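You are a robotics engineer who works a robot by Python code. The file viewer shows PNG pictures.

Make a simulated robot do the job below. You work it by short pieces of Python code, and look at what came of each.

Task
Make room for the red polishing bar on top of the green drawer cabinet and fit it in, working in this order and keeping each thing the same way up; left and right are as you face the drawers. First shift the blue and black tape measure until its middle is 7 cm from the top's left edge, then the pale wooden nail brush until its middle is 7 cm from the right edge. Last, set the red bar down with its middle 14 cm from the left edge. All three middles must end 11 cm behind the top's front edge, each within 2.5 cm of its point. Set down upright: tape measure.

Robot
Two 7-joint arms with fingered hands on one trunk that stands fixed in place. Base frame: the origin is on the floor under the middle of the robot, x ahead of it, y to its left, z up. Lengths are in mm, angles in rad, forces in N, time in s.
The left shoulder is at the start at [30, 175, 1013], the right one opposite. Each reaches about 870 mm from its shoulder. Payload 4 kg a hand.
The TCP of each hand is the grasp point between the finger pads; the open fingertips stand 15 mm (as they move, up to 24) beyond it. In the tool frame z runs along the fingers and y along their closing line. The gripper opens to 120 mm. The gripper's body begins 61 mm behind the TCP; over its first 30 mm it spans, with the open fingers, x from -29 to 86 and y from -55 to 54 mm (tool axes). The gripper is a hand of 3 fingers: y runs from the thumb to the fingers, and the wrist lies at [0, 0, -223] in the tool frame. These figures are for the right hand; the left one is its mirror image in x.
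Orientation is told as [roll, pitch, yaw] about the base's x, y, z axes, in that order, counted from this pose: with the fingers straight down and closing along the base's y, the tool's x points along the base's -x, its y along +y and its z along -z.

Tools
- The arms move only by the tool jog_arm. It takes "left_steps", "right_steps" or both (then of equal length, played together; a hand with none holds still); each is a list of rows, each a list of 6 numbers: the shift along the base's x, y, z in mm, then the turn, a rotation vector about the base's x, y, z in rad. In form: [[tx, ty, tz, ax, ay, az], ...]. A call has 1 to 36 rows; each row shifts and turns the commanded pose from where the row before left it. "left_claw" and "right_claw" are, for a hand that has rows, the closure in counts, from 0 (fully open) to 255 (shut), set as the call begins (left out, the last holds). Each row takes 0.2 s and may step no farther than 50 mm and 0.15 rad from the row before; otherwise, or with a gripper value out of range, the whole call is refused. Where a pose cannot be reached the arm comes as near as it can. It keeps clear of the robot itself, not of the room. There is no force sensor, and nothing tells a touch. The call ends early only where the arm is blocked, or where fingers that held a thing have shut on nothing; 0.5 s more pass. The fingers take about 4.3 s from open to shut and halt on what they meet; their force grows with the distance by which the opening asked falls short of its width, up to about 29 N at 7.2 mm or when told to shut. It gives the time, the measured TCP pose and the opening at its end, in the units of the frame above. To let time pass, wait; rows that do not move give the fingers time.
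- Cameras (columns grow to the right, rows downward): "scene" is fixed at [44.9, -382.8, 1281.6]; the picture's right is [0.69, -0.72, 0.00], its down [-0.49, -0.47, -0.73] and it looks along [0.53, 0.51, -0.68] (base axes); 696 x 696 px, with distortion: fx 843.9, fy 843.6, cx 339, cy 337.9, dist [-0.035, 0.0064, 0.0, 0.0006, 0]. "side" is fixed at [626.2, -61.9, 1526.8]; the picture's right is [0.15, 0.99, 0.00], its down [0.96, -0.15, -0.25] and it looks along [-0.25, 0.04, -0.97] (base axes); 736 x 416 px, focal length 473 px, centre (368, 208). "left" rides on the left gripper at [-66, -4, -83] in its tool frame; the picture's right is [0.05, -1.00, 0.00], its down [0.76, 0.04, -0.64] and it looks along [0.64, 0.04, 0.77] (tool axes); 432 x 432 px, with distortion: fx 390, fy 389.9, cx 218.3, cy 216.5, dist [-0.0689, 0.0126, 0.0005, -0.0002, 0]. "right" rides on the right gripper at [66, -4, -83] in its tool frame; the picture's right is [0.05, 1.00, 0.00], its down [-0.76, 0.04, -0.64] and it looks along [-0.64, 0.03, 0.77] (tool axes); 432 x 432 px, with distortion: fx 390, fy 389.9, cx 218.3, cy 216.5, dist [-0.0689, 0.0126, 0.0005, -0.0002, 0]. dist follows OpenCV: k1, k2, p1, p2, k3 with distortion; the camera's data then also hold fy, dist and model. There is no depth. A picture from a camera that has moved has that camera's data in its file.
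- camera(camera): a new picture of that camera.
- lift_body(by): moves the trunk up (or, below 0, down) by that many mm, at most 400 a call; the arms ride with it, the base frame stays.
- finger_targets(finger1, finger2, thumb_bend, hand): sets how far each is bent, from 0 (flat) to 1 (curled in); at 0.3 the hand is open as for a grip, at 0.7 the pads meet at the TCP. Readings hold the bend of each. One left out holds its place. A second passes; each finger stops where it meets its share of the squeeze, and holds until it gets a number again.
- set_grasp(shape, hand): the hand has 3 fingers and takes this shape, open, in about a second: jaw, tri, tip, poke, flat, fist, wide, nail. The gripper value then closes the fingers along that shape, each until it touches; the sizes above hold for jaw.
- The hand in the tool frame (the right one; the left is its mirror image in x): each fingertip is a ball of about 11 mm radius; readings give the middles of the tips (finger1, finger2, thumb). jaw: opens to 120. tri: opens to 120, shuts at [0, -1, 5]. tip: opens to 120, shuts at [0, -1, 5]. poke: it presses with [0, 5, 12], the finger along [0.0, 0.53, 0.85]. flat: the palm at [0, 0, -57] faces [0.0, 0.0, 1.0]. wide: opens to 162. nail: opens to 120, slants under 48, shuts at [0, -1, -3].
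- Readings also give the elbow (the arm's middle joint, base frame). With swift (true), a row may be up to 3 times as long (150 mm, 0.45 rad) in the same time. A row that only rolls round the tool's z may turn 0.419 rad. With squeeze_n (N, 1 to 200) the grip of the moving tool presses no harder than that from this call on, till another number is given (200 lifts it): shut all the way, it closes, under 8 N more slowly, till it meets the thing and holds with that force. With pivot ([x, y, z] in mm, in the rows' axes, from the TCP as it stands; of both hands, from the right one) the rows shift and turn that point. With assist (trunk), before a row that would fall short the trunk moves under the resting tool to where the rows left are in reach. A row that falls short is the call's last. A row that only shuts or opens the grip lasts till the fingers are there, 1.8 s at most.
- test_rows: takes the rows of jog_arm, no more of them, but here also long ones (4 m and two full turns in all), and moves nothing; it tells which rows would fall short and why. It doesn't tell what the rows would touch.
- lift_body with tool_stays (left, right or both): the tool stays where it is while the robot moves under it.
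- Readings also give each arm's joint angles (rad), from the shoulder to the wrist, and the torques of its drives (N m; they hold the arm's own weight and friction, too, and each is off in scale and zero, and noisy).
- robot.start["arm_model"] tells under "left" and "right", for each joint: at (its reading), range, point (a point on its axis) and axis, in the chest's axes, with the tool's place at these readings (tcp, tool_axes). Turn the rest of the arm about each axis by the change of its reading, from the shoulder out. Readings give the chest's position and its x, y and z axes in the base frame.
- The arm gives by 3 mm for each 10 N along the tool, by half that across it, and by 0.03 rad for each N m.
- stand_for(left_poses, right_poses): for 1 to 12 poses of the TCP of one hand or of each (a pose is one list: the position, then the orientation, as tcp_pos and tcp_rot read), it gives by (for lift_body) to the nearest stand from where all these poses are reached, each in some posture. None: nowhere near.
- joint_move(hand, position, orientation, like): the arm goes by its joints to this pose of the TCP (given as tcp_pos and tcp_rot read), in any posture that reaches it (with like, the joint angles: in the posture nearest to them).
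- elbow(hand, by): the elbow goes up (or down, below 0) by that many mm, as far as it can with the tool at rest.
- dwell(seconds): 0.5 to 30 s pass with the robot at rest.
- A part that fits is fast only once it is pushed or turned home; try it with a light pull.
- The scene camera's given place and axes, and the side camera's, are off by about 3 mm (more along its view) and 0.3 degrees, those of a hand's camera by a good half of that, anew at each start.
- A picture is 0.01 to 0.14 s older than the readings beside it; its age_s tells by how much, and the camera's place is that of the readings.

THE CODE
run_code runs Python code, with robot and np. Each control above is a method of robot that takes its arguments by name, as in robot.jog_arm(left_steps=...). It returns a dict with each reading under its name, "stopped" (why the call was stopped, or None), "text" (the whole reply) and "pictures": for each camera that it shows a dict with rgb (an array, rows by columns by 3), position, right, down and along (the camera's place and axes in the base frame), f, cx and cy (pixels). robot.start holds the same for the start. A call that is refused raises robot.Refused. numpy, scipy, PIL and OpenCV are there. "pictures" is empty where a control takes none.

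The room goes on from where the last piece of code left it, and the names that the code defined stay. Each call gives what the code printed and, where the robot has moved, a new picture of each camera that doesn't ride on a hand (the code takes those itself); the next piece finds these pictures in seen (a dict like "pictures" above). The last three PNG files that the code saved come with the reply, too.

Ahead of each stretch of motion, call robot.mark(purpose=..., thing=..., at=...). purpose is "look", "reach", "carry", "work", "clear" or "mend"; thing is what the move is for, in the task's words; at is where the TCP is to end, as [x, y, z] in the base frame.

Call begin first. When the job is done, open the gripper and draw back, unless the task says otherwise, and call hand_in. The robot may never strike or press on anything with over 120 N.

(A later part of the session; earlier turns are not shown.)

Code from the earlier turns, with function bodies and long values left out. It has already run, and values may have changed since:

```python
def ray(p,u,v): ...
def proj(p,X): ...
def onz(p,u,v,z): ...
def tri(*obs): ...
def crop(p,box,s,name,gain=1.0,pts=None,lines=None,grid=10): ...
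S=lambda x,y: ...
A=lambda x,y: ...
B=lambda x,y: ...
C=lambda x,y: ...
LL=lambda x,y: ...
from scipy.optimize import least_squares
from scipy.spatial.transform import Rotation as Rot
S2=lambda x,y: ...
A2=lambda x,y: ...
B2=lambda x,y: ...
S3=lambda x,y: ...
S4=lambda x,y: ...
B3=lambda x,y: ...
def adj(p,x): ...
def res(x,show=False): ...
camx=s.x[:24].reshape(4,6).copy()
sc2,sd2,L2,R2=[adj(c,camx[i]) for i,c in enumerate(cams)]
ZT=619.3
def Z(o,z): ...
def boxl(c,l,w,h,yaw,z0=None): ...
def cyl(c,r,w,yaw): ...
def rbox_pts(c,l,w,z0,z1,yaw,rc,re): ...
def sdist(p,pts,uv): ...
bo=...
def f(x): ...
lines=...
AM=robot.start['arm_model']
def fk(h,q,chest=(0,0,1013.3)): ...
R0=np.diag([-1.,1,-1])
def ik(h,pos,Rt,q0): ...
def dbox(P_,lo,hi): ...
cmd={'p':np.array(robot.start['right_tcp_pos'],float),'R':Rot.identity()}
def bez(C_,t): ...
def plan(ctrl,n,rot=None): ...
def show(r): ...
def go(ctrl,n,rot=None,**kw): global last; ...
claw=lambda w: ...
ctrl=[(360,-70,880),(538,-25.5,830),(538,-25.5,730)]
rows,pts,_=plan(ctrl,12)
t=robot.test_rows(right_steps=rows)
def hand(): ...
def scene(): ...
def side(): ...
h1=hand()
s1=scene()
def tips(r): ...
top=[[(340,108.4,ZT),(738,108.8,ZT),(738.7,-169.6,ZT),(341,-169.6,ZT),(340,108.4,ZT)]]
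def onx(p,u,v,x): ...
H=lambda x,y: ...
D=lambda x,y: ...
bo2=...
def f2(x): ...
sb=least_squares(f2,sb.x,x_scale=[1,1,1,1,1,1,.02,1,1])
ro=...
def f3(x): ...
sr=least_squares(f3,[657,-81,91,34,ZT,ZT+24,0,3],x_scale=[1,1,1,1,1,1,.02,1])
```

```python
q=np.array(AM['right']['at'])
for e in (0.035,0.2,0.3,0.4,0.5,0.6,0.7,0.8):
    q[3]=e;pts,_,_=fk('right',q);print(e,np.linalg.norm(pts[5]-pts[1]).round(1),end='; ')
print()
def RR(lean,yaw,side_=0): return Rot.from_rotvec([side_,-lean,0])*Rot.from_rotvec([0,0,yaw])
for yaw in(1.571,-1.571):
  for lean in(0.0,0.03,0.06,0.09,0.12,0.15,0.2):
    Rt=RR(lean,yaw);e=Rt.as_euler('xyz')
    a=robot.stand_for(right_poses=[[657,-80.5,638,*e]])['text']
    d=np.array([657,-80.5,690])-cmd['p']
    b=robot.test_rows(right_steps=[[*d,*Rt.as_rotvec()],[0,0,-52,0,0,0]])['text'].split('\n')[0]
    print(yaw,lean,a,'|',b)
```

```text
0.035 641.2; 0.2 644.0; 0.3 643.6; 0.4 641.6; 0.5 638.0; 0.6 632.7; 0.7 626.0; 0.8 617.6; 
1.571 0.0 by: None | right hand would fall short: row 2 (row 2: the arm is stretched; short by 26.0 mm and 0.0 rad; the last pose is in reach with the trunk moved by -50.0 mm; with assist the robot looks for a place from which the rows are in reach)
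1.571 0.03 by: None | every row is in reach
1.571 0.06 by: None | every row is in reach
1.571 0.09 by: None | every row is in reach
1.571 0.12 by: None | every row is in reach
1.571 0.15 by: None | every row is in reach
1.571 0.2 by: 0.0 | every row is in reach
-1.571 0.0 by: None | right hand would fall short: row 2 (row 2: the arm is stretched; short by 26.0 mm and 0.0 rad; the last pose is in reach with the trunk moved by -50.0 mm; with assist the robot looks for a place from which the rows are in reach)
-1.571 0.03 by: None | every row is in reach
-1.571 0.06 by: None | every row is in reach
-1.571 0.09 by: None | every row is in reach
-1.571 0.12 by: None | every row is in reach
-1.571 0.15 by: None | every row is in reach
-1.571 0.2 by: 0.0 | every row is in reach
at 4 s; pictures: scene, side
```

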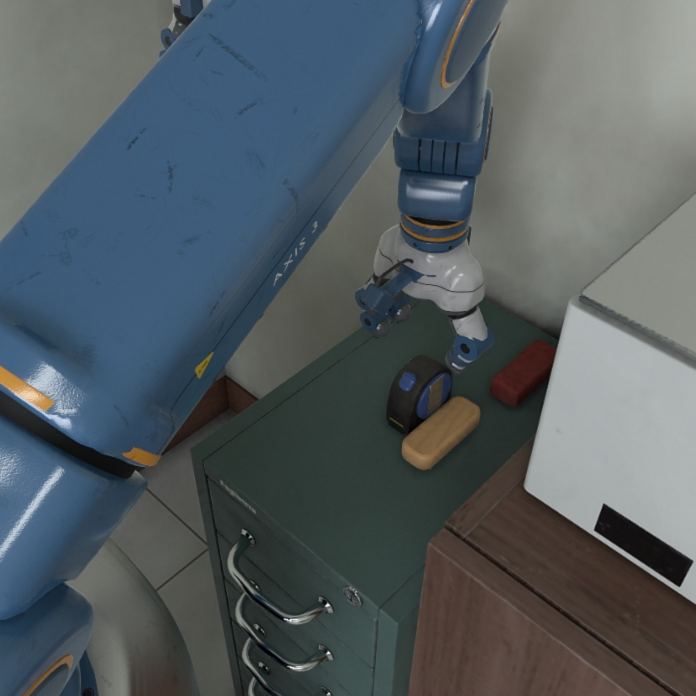

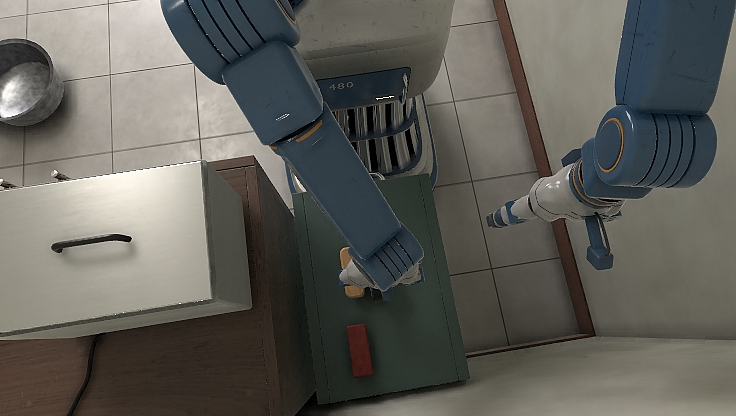

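```python
robot.mark(purpose='reach',thing='tape measure',at=[540.3,-24.8,674.5])
go([(540.3,-24.8,710),(540.3,-24.8,674.3)],6)
h2=hand();s2=scene()
crop(h2,(0,0,432,432),2.2,'a.png',1.3,grid=20,pts=tips(last))
crop(s2,(340,270,540,480),5,'b.png',1.5,pts=tips(last))
```

```text
stopped None t 5.0
  right_tcp_pos [541.2, -24.4, 675.9]
  right_tcp_rot [0.001, 0.001, -0.001]
  right_width 62.0
  right_bend [0.49, 0.49, 0.5]
  right_fingertips [[14.1, 41.3, 4.3], [-14.9, 42.2, 5.6], [0.0, -43.5, 3.1]]
  right_joint angles [-0.25, 1.223, -0.082, 1.351, -0.422, 0.693, -1.007]
  right_joint torques [-6.59, -18.38, 1.34, -4.77, -0.06, 0.0, 0.0]
  right_elbow [348.3, -132.3, 1114.9]
  chest position [-0.5, -0.8, 1013.3]
  tips base [[527.1, 16.9, 671.7], [556.1, 17.8, 670.3], [541.2, -67.9, 672.8]]
at 5 s; pictures: scene, side, a.png, b.png
```

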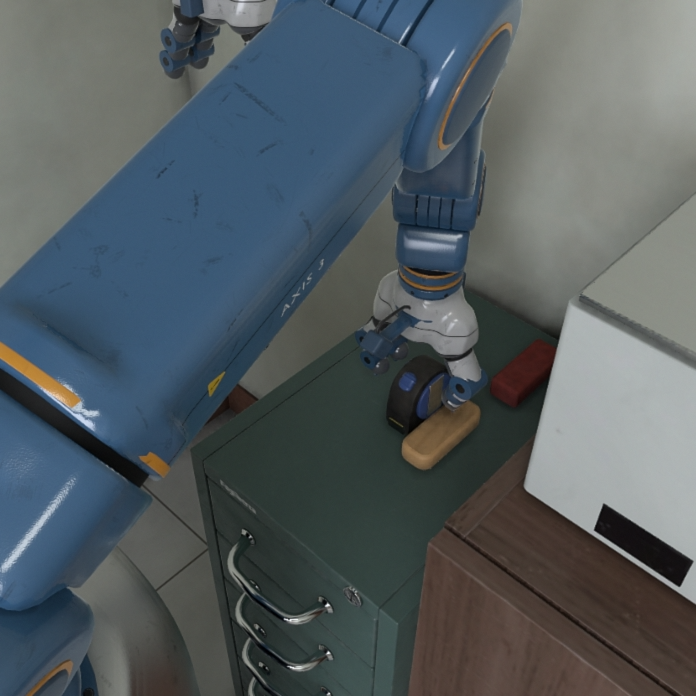

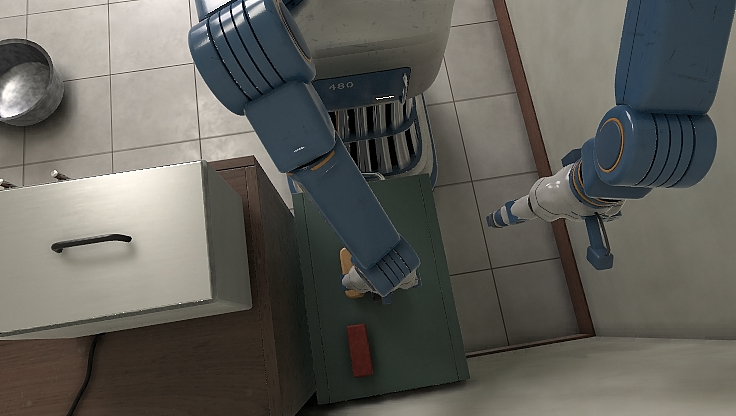

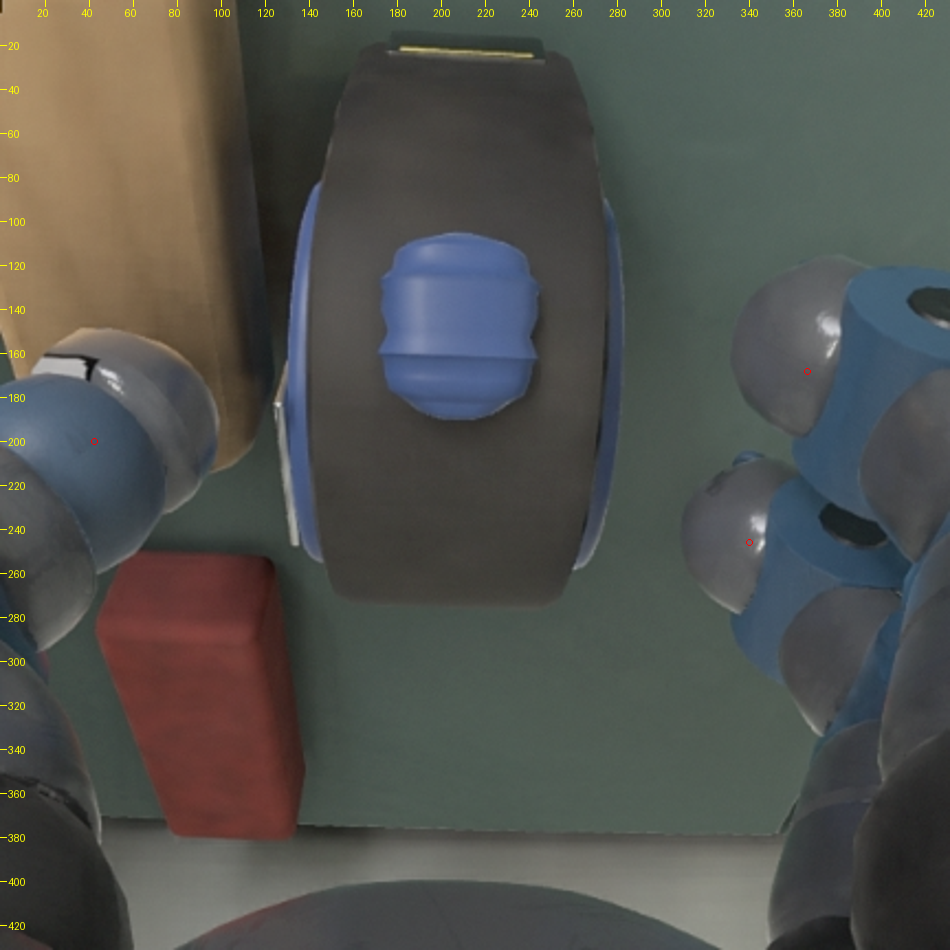

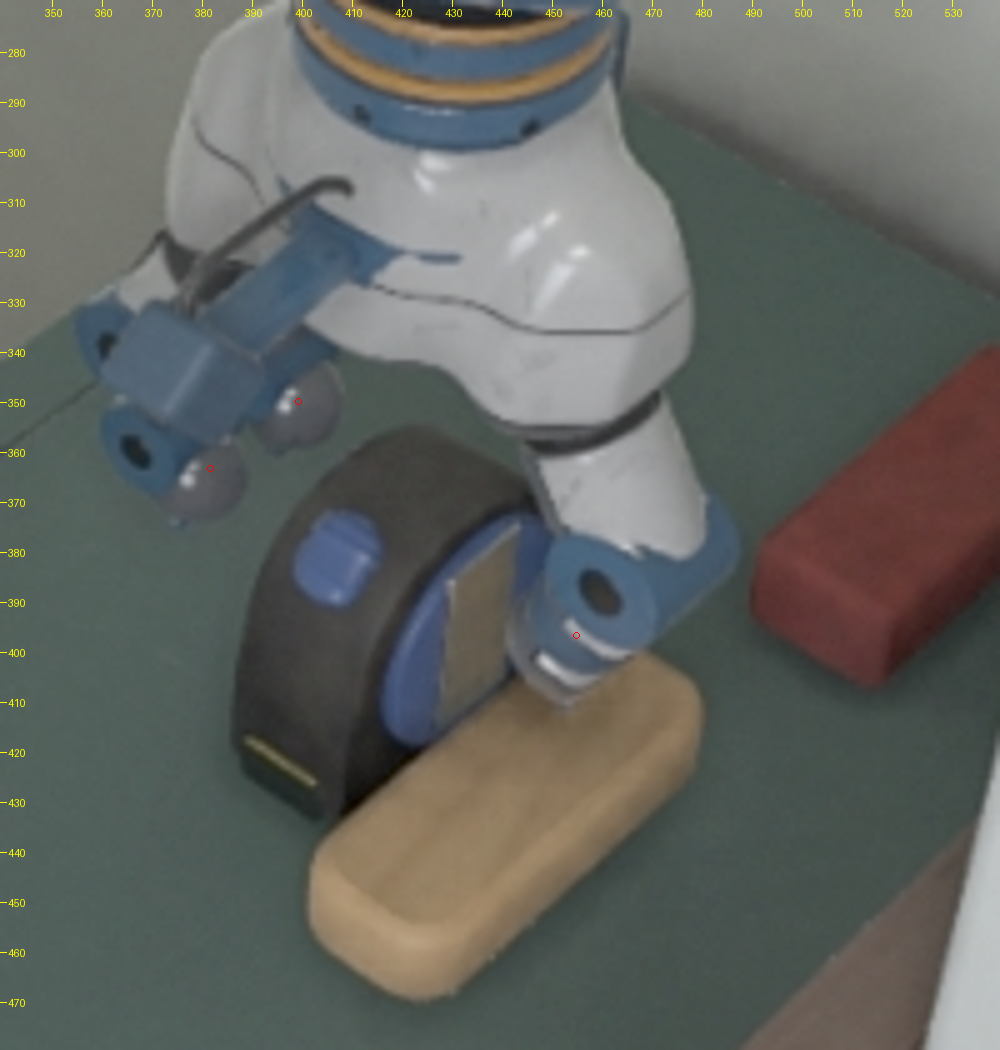

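```python
last=robot.jog_arm(right_steps=[[0,0,0,0,0,0]],right_claw=255,squeeze_n=18);show(last)
h2=hand();s2=scene()
crop(h2,(0,0,432,432),2.2,'a.png',1.3,grid=20,pts=tips(last))
crop(s2,(340,270,540,480),5,'b.png',1.5,pts=tips(last))
```

```text
stopped None t 7.1
  right_tcp_pos [541.2, -24.4, 676.0]
  right_tcp_rot [0.001, 0.001, 0.001]
  right_width 27.8
  right_bend [0.61, 0.61, 0.61]
  right_fingertips [[14.8, 23.8, 5.3], [-15.7, 23.2, 4.8], [0.6, -25.2, 3.2]]
  right_joint angles [-0.25, 1.223, -0.082, 1.351, -0.422, 0.691, -1.007]
  right_joint torques [-6.82, -17.88, 2.02, -5.31, 0.0, -0.03, -0.06]
  right_elbow [349.0, -129.1, 1114.9]
  chest position [-0.5, -0.8, 1013.3]
  tips base [[526.4, -0.6, 670.7], [556.9, -1.2, 671.2], [540.6, -49.6, 672.8]]
at 7 s; pictures: scene, side, a.png, b.png
```

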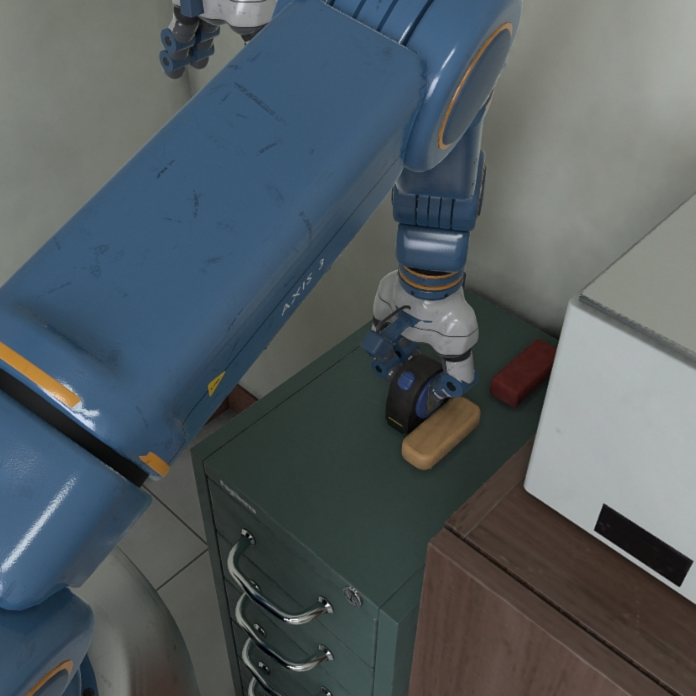

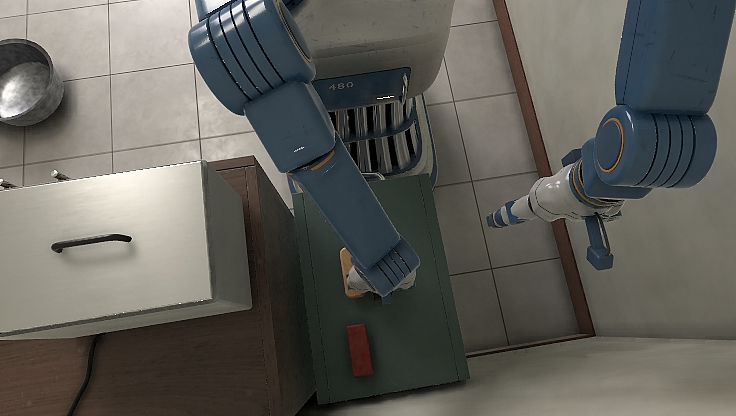

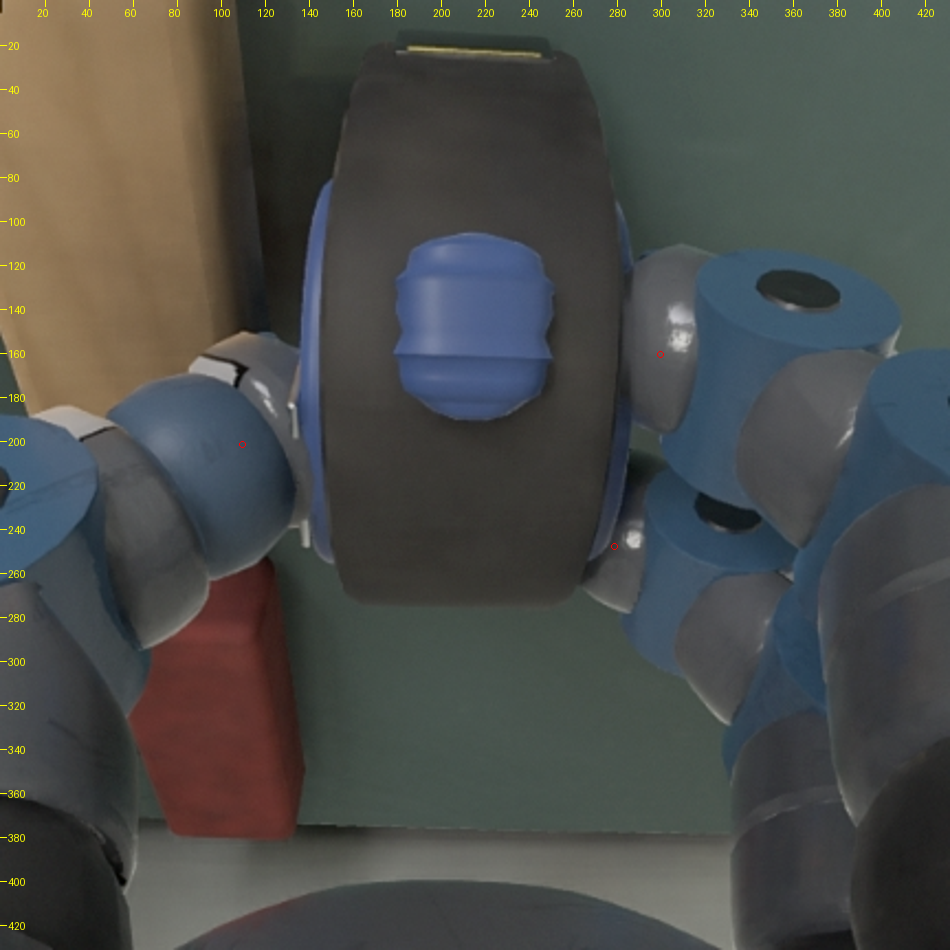

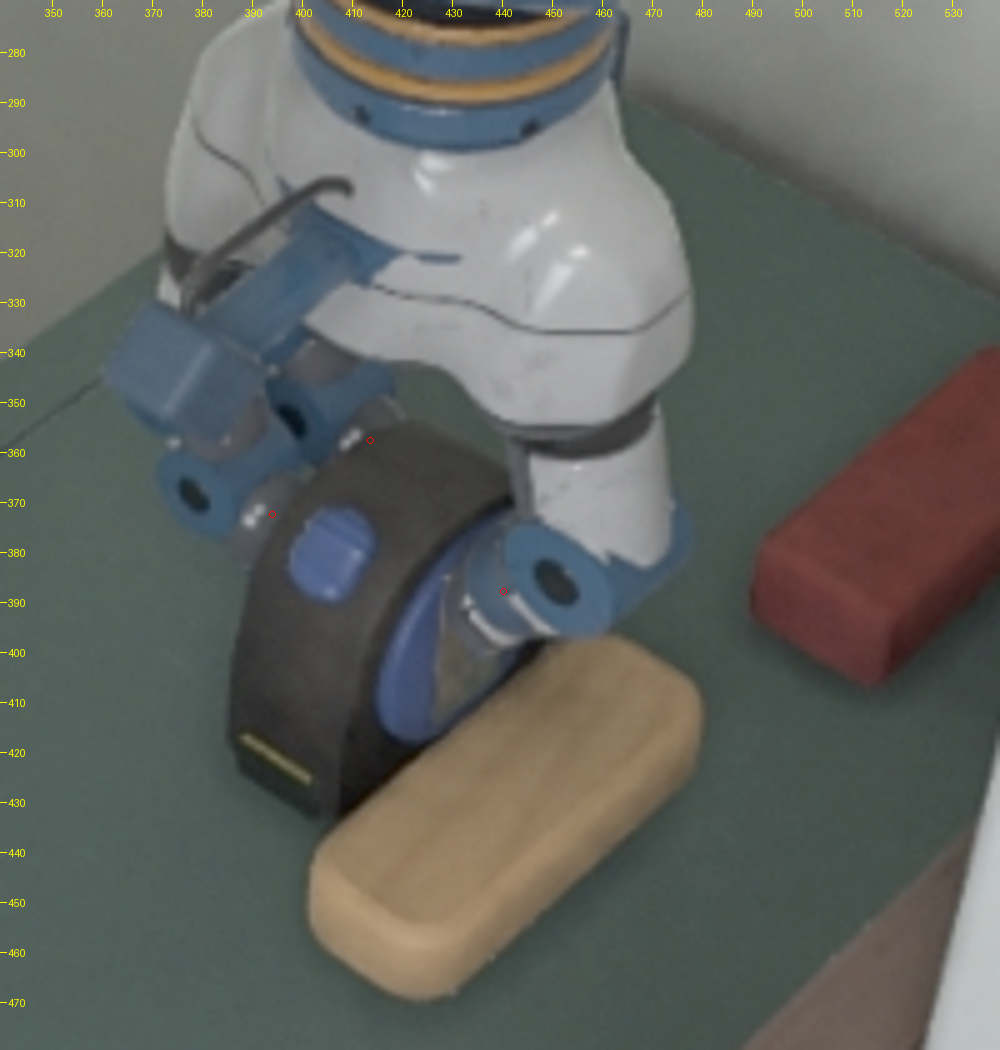

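```python
ctrl=[(540.3,-20,720),(465,42,735),(450.3,39,684)]
rows,pts,_=plan(ctrl,11);print(pts.round(0))
t=robot.test_rows(right_steps=rows);print(t['text'])
if 'fall short' not in t['text']:
    robot.mark(purpose='carry',thing='tape measure',at=[450.3,39,675])
    go(ctrl,11)
h3=hand();s3=scene()
crop(h3,(0,0,432,432),2.2,'a.png',1.3,grid=20,pts=tips(last))
crop(s3,(200,280,440,520),4,'b.png',1.5,pts=tips(last))
```

```text
[[540. -25. 674.]
 [540. -24. 677.]
 [539. -22. 685.]
 [533. -17. 696.]
 [523.  -8. 707.]
 [508.   4. 714.]
 [492.  16. 716.]
 [476.  28. 713.]
 [463.  35. 705.]
 [455.  39. 695.]
 [451.  39. 687.]
 [450.  39. 684.]]
every row is in reach
right fingertips at the last pose, as now bent (base frame): [[436.0, 63.0, 680.0], [466.0, 63.0, 680.0], [451.0, 14.0, 682.0]]
stopped None t 9.6
  right_tcp_pos [452.4, 40.2, 686.4]
  right_tcp_rot [0.001, -0.001, 0.001]
  right_width 27.7
  right_bend [0.61, 0.61, 0.61]
  right_fingertips [[14.8, 23.8, 5.3], [-15.7, 23.2, 4.8], [0.6, -25.2, 3.2]]
  right_joint angles [-0.469, 1.145, -0.124, 1.665, -0.431, 0.517, -0.764]
  right_joint torques [-5.53, -17.58, 1.26, -4.45, -0.03, 0.03, -0.04]
  right_elbow [316.5, -79.6, 1160.4]
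  chest position [-0.5, -0.8, 1013.3]
  tips base [[437.6, 64.0, 681.1], [468.1, 63.4, 681.6], [451.8, 15.0, 683.2]]
at 10 s; pictures: scene, side, a.png, b.png
```

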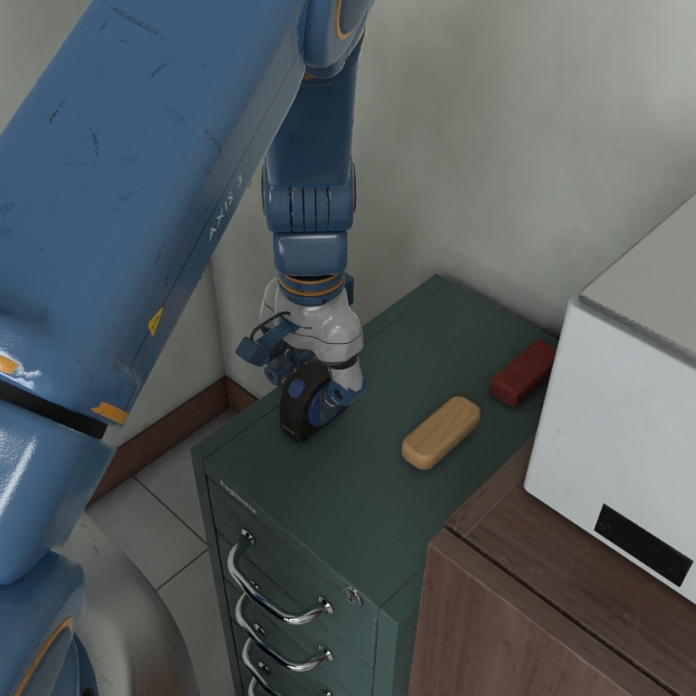

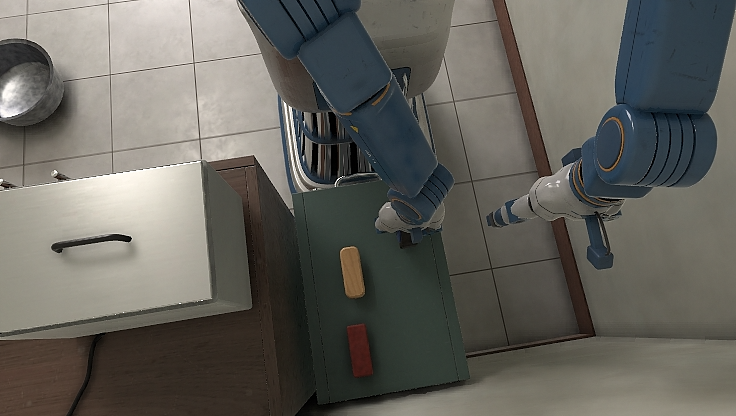

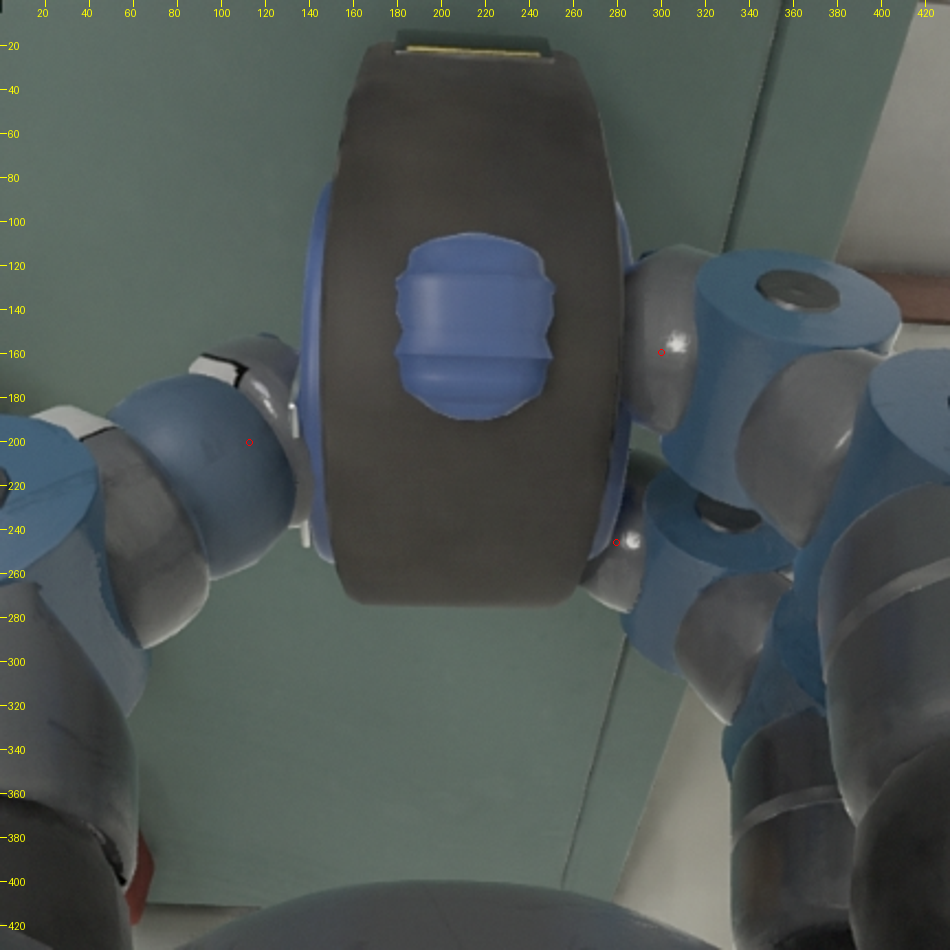

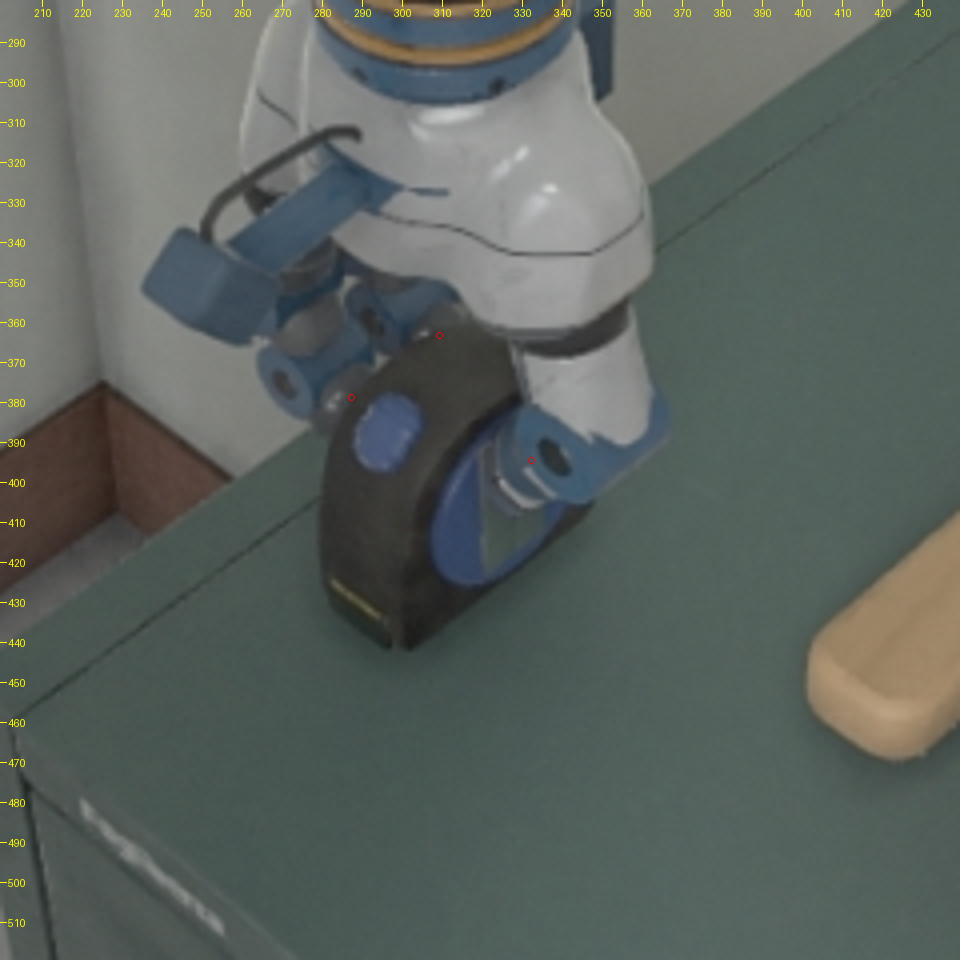

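```python
go([(449.3,38.3,673.0)],4)
if last['stopped'] is None and last['right_tcp_pos'][2]<677:
    robot.mark(purpose='clear',thing='tape measure',at=[451,39,676])
    last=robot.jog_arm(right_steps=[[0,0,0,0,0,0]],right_claw=claw(62));show(last)
h3=hand();s3=scene()
crop(h3,(0,0,432,432),2.2,'a.png',1.3,grid=20,pts=tips(last))
crop(s3,(200,280,440,520),4,'b.png',1.5,pts=tips(last))
```

```text
stopped None t 10.7
  right_tcp_pos [450.1, 38.5, 676.0]
  right_tcp_rot [0.003, -0.001, 0.001]
  right_width 28.0
  right_bend [0.61, 0.61, 0.61]
  right_fingertips [[14.8, 23.8, 5.3], [-15.7, 23.2, 4.8], [0.6, -25.2, 3.2]]
  right_joint angles [-0.466, 1.168, -0.129, 1.663, -0.435, 0.494, -0.761]
  right_joint torques [-5.06, -16.06, 1.31, -3.29, 0.01, 0.1, -0.09]
  right_elbow [316.5, -77.9, 1152.0]
  chest position [-0.7, -0.8, 1013.4]
  tips base [[435.3, 62.3, 670.8], [465.8, 61.7, 671.3], [449.5, 13.3, 672.7]]
stopped None t 12.2
  right_tcp_pos [450.8, 39.6, 674.5]
  right_tcp_rot [0.001, -0.001, 0.001]
  right_width 61.4
  right_bend [0.49, 0.49, 0.5]
  right_fingertips [[14.8, 40.5, 4.6], [-15.0, 40.6, 5.5], [0.0, -43.5, 3.1]]
  right_joint angles [-0.466, 1.171, -0.129, 1.662, -0.435, 0.494, -0.759]
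  right_joint torques [-5.59, -16.48, 1.11, -3.84, -0.01, 0.1, -0.02]
  right_elbow [317.1, -79.3, 1152.4]
  chest position [-0.6, -0.8, 1013.3]
  tips base [[436.0, 80.1, 669.9], [465.8, 80.2, 669.1], [450.8, -3.9, 671.4]]
at 12 s; pictures: scene, side, a.png, b.png
```

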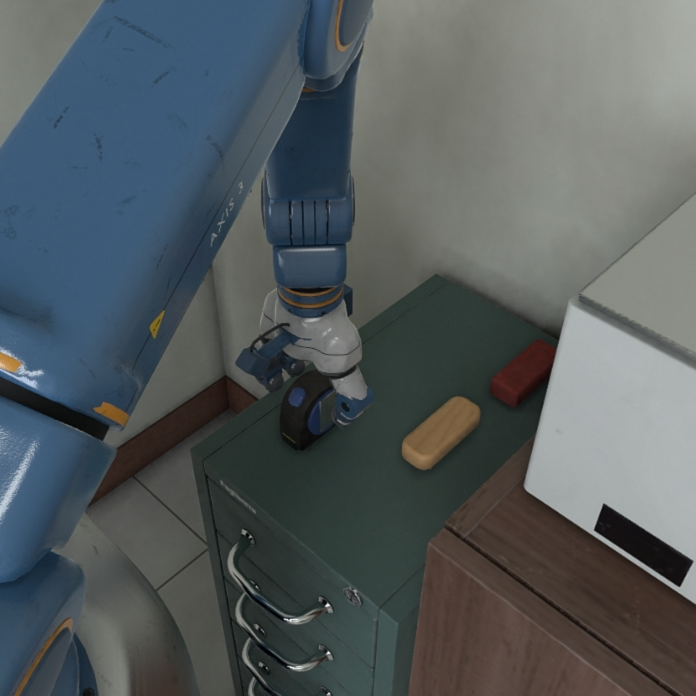

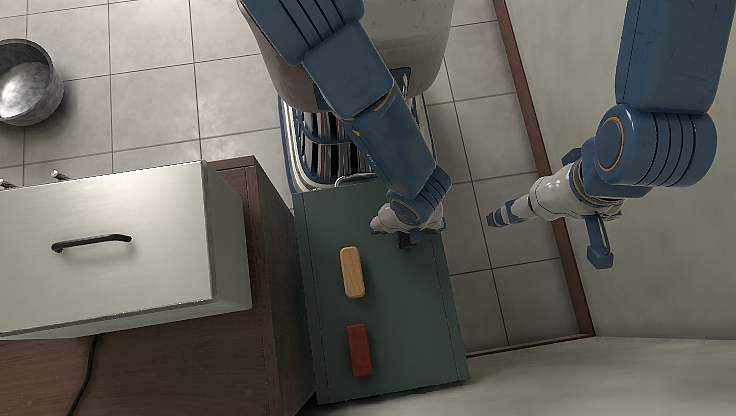

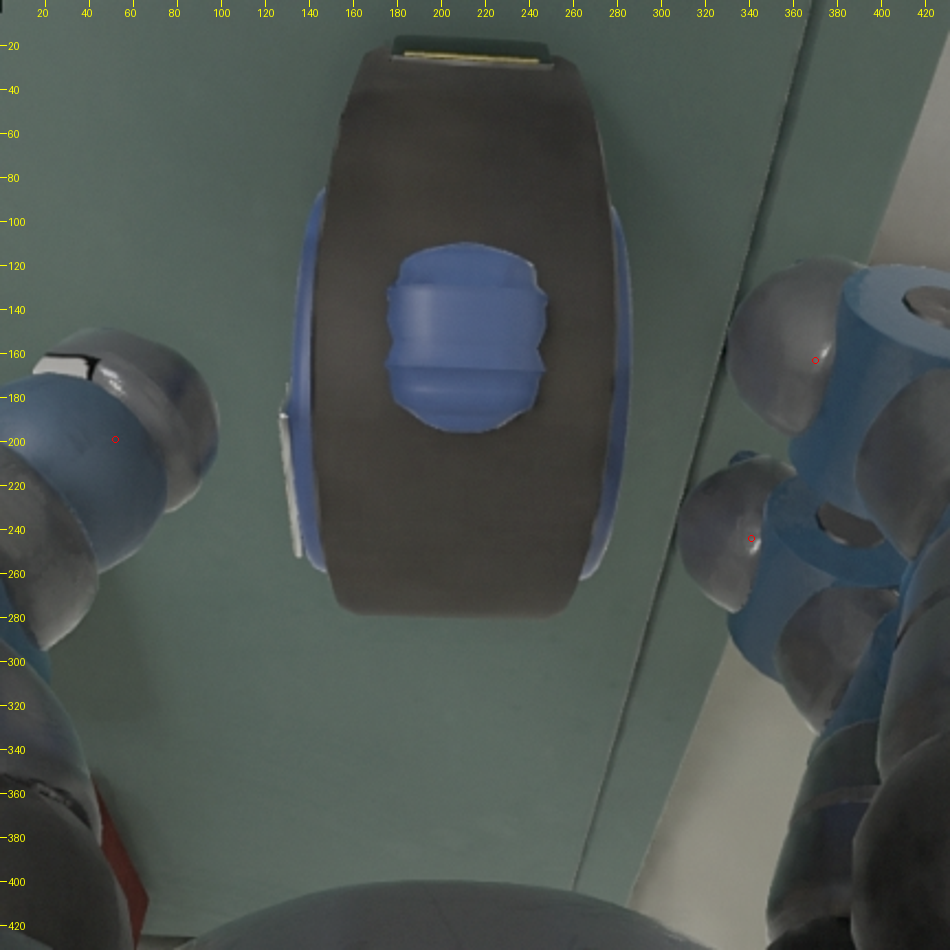

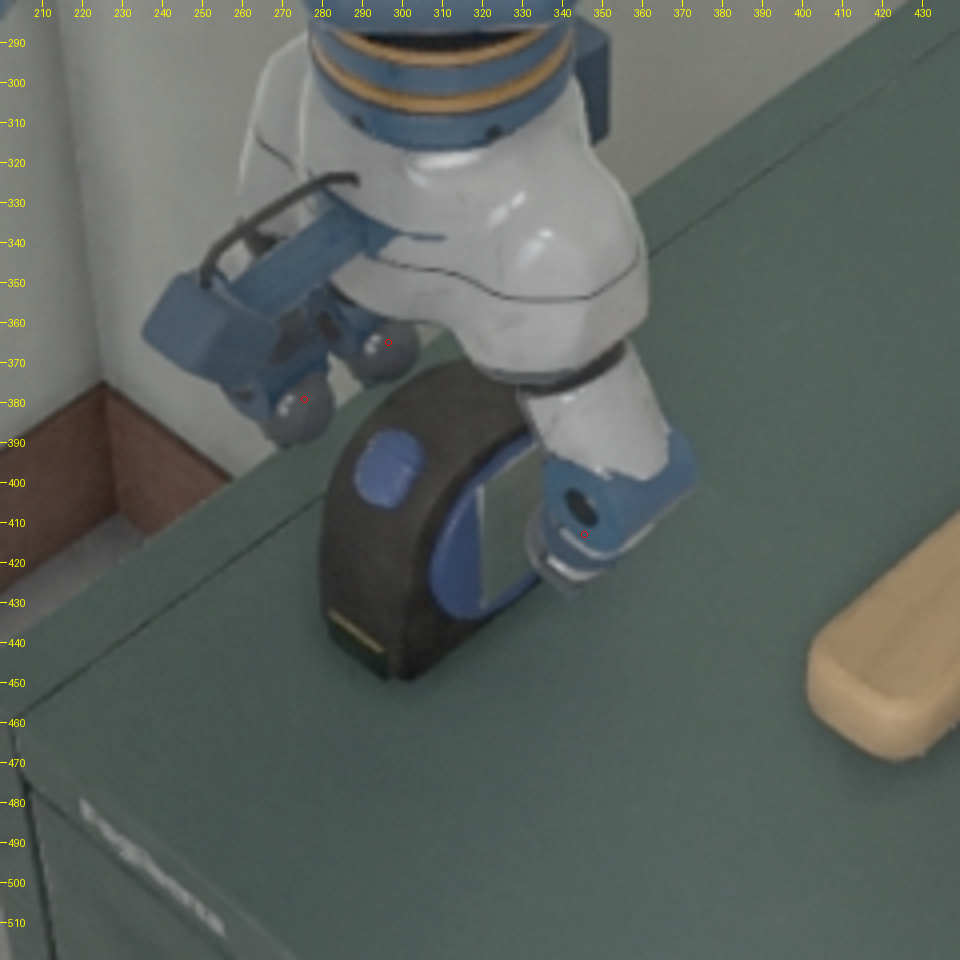

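```python
def tape_d(Q,c=(450,39.5)):
    dy=np.maximum(0,np.abs(Q[:,1]-c[1])-20); dr=np.maximum(0,np.hypot(Q[:,0]-c[0],np.maximum(0,Q[:,2]-654))-37)
    return np.hypot(dy,dr)
def clear_check(ctrl,balls,rot=None):
    rows,pts,Rt=plan(ctrl,80,rot)
    Rc=cmd['R'];out=[[],[],[]]
    for rw,p in zip(rows,pts[1:]):
        Rc=Rot.from_rotvec(rw[3:])*Rc
        Q=np.array(balls)[:,:3]@(Rc.as_matrix()@R0).T+p
        rad=np.array(balls)[:,3]
        out[0].append((tape_d(Q)-rad).min())
        for j,(lo,hi) in enumerate([BRUSH,BAR]):
            out[j+1].append((np.linalg.norm(np.maximum(0,np.maximum(np.array(lo)-Q,Q-np.array(hi))),axis=1)-rad).min())
    print('clear tape/brush/bar',[round(min(o),1) for o in out])
    return [min(o) for o in out]
BRUSH=((469,-91.2,ZT),(565,-55,655));BAR=((612,-98.4,ZT),(703,-62.8,645))
balls62=[(15,41,5,12),(-15,41,5,12),(0,-43.5,3,13),(15,52,-5,14),(-15,52,-5,14),(15,58,-28,16),(-15,58,-28,16),(0,-58,-32,19)]
ctrl=[(449.3,38.3,765),(460,42,760),(516,-76,765),(516,-73.2,735),(516,-73.2,647)]
c=clear_check(ctrl,balls62)
rows,pts,_=plan(ctrl,15);print(pts.round(0))
t=robot.test_rows(right_steps=rows);print(t['text'])
if 'fall short' not in t['text'] and min(c)>5:
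    robot.mark(purpose='reach',thing='nail brush',at=[517,-73,648.5])
    go(ctrl,15)
h3=hand();s3=scene()
crop(h3,(0,0,432,432),2.2,'a.png',1.3,grid=20,pts=tips(last))
crop(s3,(260,300,560,520),3.5,'b.png',1.5,pts=tips(last))
```

```text
clear tape/brush/bar [np.float64(7.8), np.float64(10.8), np.float64(74.6)]
[[449.  38. 673.]
 [449.  38. 676.]
 [449.  38. 685.]
 [450.  38. 698.]
 [451.  37. 717.]
 [457.  30. 737.]
 [469.  13. 751.]
 [482. -11. 753.]
 [495. -34. 747.]
 [506. -55. 734.]
 [513. -67. 713.]
 [515. -72. 691.]
 [516. -73. 672.]
 [516. -73. 659.]
 [516. -73. 650.]
 [516. -73. 647.]]
every row is in reach
right fingertips at the last pose, as now bent (base frame): [[501.0, -32.0, 643.0], [531.0, -32.0, 643.0], [516.0, -116.0, 645.0]]
stopped None t 15.5
  right_tcp_pos [514.9, -73.8, 649.1]
  right_tcp_rot [0.001, 0.001, -0.001]
  right_width 61.5
  right_bend [0.49, 0.49, 0.5]
  right_fingertips [[15.1, 41.7, 4.7], [-15.7, 41.9, 5.7], [0.0, -43.5, 3.1]]
  right_joint angles [-0.187, 1.189, -0.129, 1.506, -0.45, 0.545, -1.035]
  right_joint torques [-6.68, -17.4, 1.22, -4.28, -0.04, -0.06, -0.04]
  right_elbow [349.0, -154.4, 1118.7]
  chest position [-0.6, -0.8, 1013.4]
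  tips base [[499.8, -32.1, 644.5], [530.6, -31.9, 643.4], [514.9, -117.3, 646.0]]
at 16 s; pictures: scene, side, a.png, b.png
```

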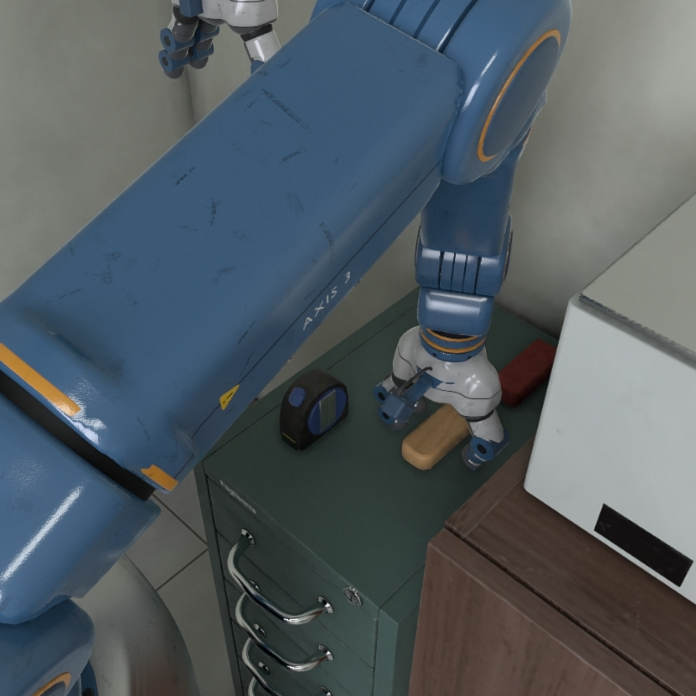

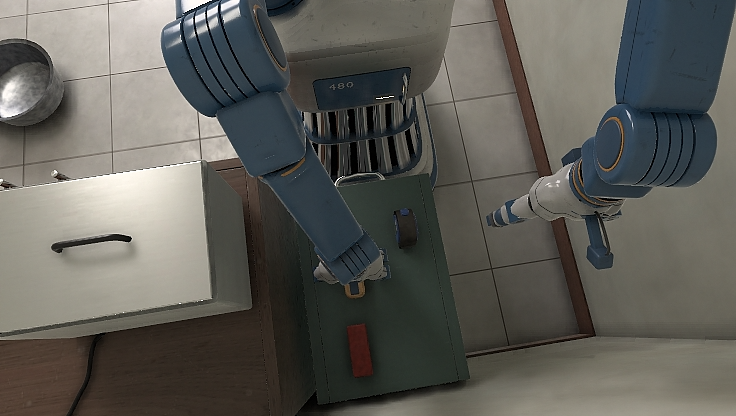

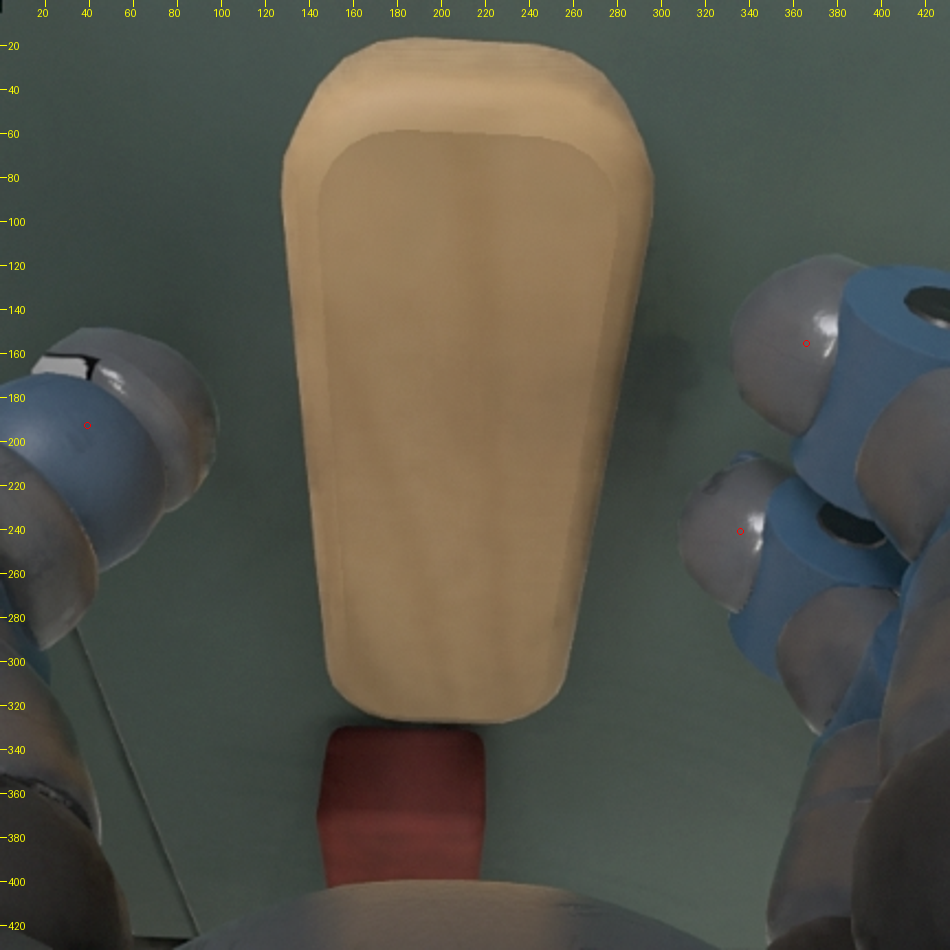

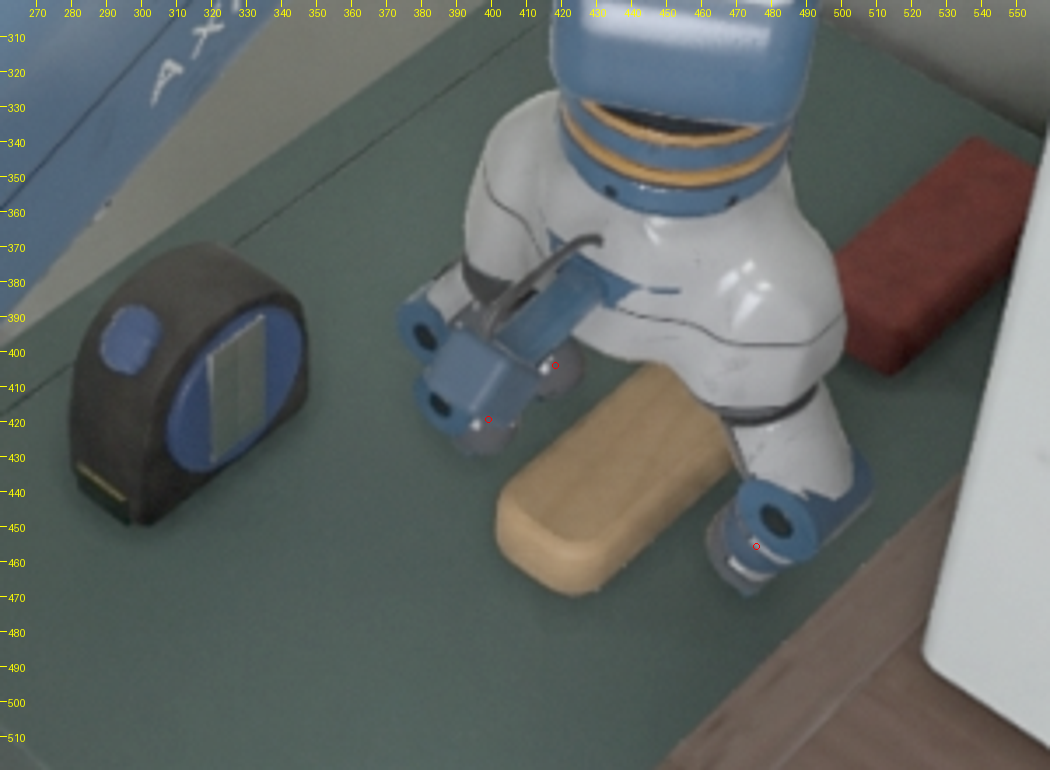

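```python
last=robot.jog_arm(right_steps=[[0,0,0,0,0,0]],right_claw=255,squeeze_n=12);show(last)
hb0=hand();zb=last['right_tcp_pos'][2]
crop(hb0,(0,0,432,432),1.6,'c.png',1.3,grid=20)
ctrl=[(514,-74,682),(452,-100,688),(448,-100,655)]
rows,pts,_=plan(ctrl,9)
t=robot.test_rows(right_steps=rows);print(t['text'])
if 'fall short' not in t['text'] and 30<last['right_width']<40:
    robot.mark(purpose='carry',thing='nail brush',at=[448.5,-100,649])
    go(ctrl,9)
h3=hand();s3=scene()
crop(h3,(0,0,432,432),1.6,'a.png',1.3,grid=20)
crop(s3,(260,340,560,580),3.5,'b.png',1.5,pts=tips(last))
```

```text
stopped None t 17.5
  right_tcp_pos [515.1, -73.7, 649.3]
  right_tcp_rot [0.001, 0.001, -0.001]
  right_width 32.6
  right_bend [0.6, 0.6, 0.6]
  right_fingertips [[15.6, 27.2, 4.4], [-14.9, 26.3, 3.8], [-0.6, -26.5, 3.3]]
  right_joint angles [-0.187, 1.189, -0.129, 1.506, -0.45, 0.545, -1.035]
  right_joint torques [-6.22, -16.93, 0.97, -4.45, -0.02, 0.03, -0.03]
  right_elbow [349.0, -154.4, 1118.7]
  chest position [-0.6, -0.8, 1013.4]
  tips base [[499.5, -46.5, 644.9], [530.0, -47.4, 645.5], [515.7, -100.2, 646.0]]
every row is in reach
right fingertips at the last pose, as now bent (base frame): [[433.0, -73.0, 652.0], [463.0, -73.0, 652.0], [448.0, -127.0, 653.0]]
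stopped None t 19.6
  right_tcp_pos [447.4, -98.0, 655.5]
  right_tcp_rot [0.001, 0.001, 0.001]
  right_width 32.3
  right_bend [0.59, 0.59, 0.6]
  right_fingertips [[15.6, 27.2, 4.4], [-14.5, 27.0, 3.9], [-0.6, -26.5, 3.3]]
  right_joint angles [-0.236, 1.063, -0.216, 1.84, -0.503, 0.335, -0.963]
  right_joint torques [-6.15, -15.49, 0.37, -3.64, -0.02, 0.0, -0.01]
  right_elbow [330.3, -160.8, 1158.9]
  chest position [-0.6, -0.8, 1013.4]
  tips base [[431.8, -70.8, 651.1], [461.9, -71.0, 651.6], [448.0, -124.5, 652.2]]
at 20 s; pictures: scene, side, c.png, a.png, b.png
```

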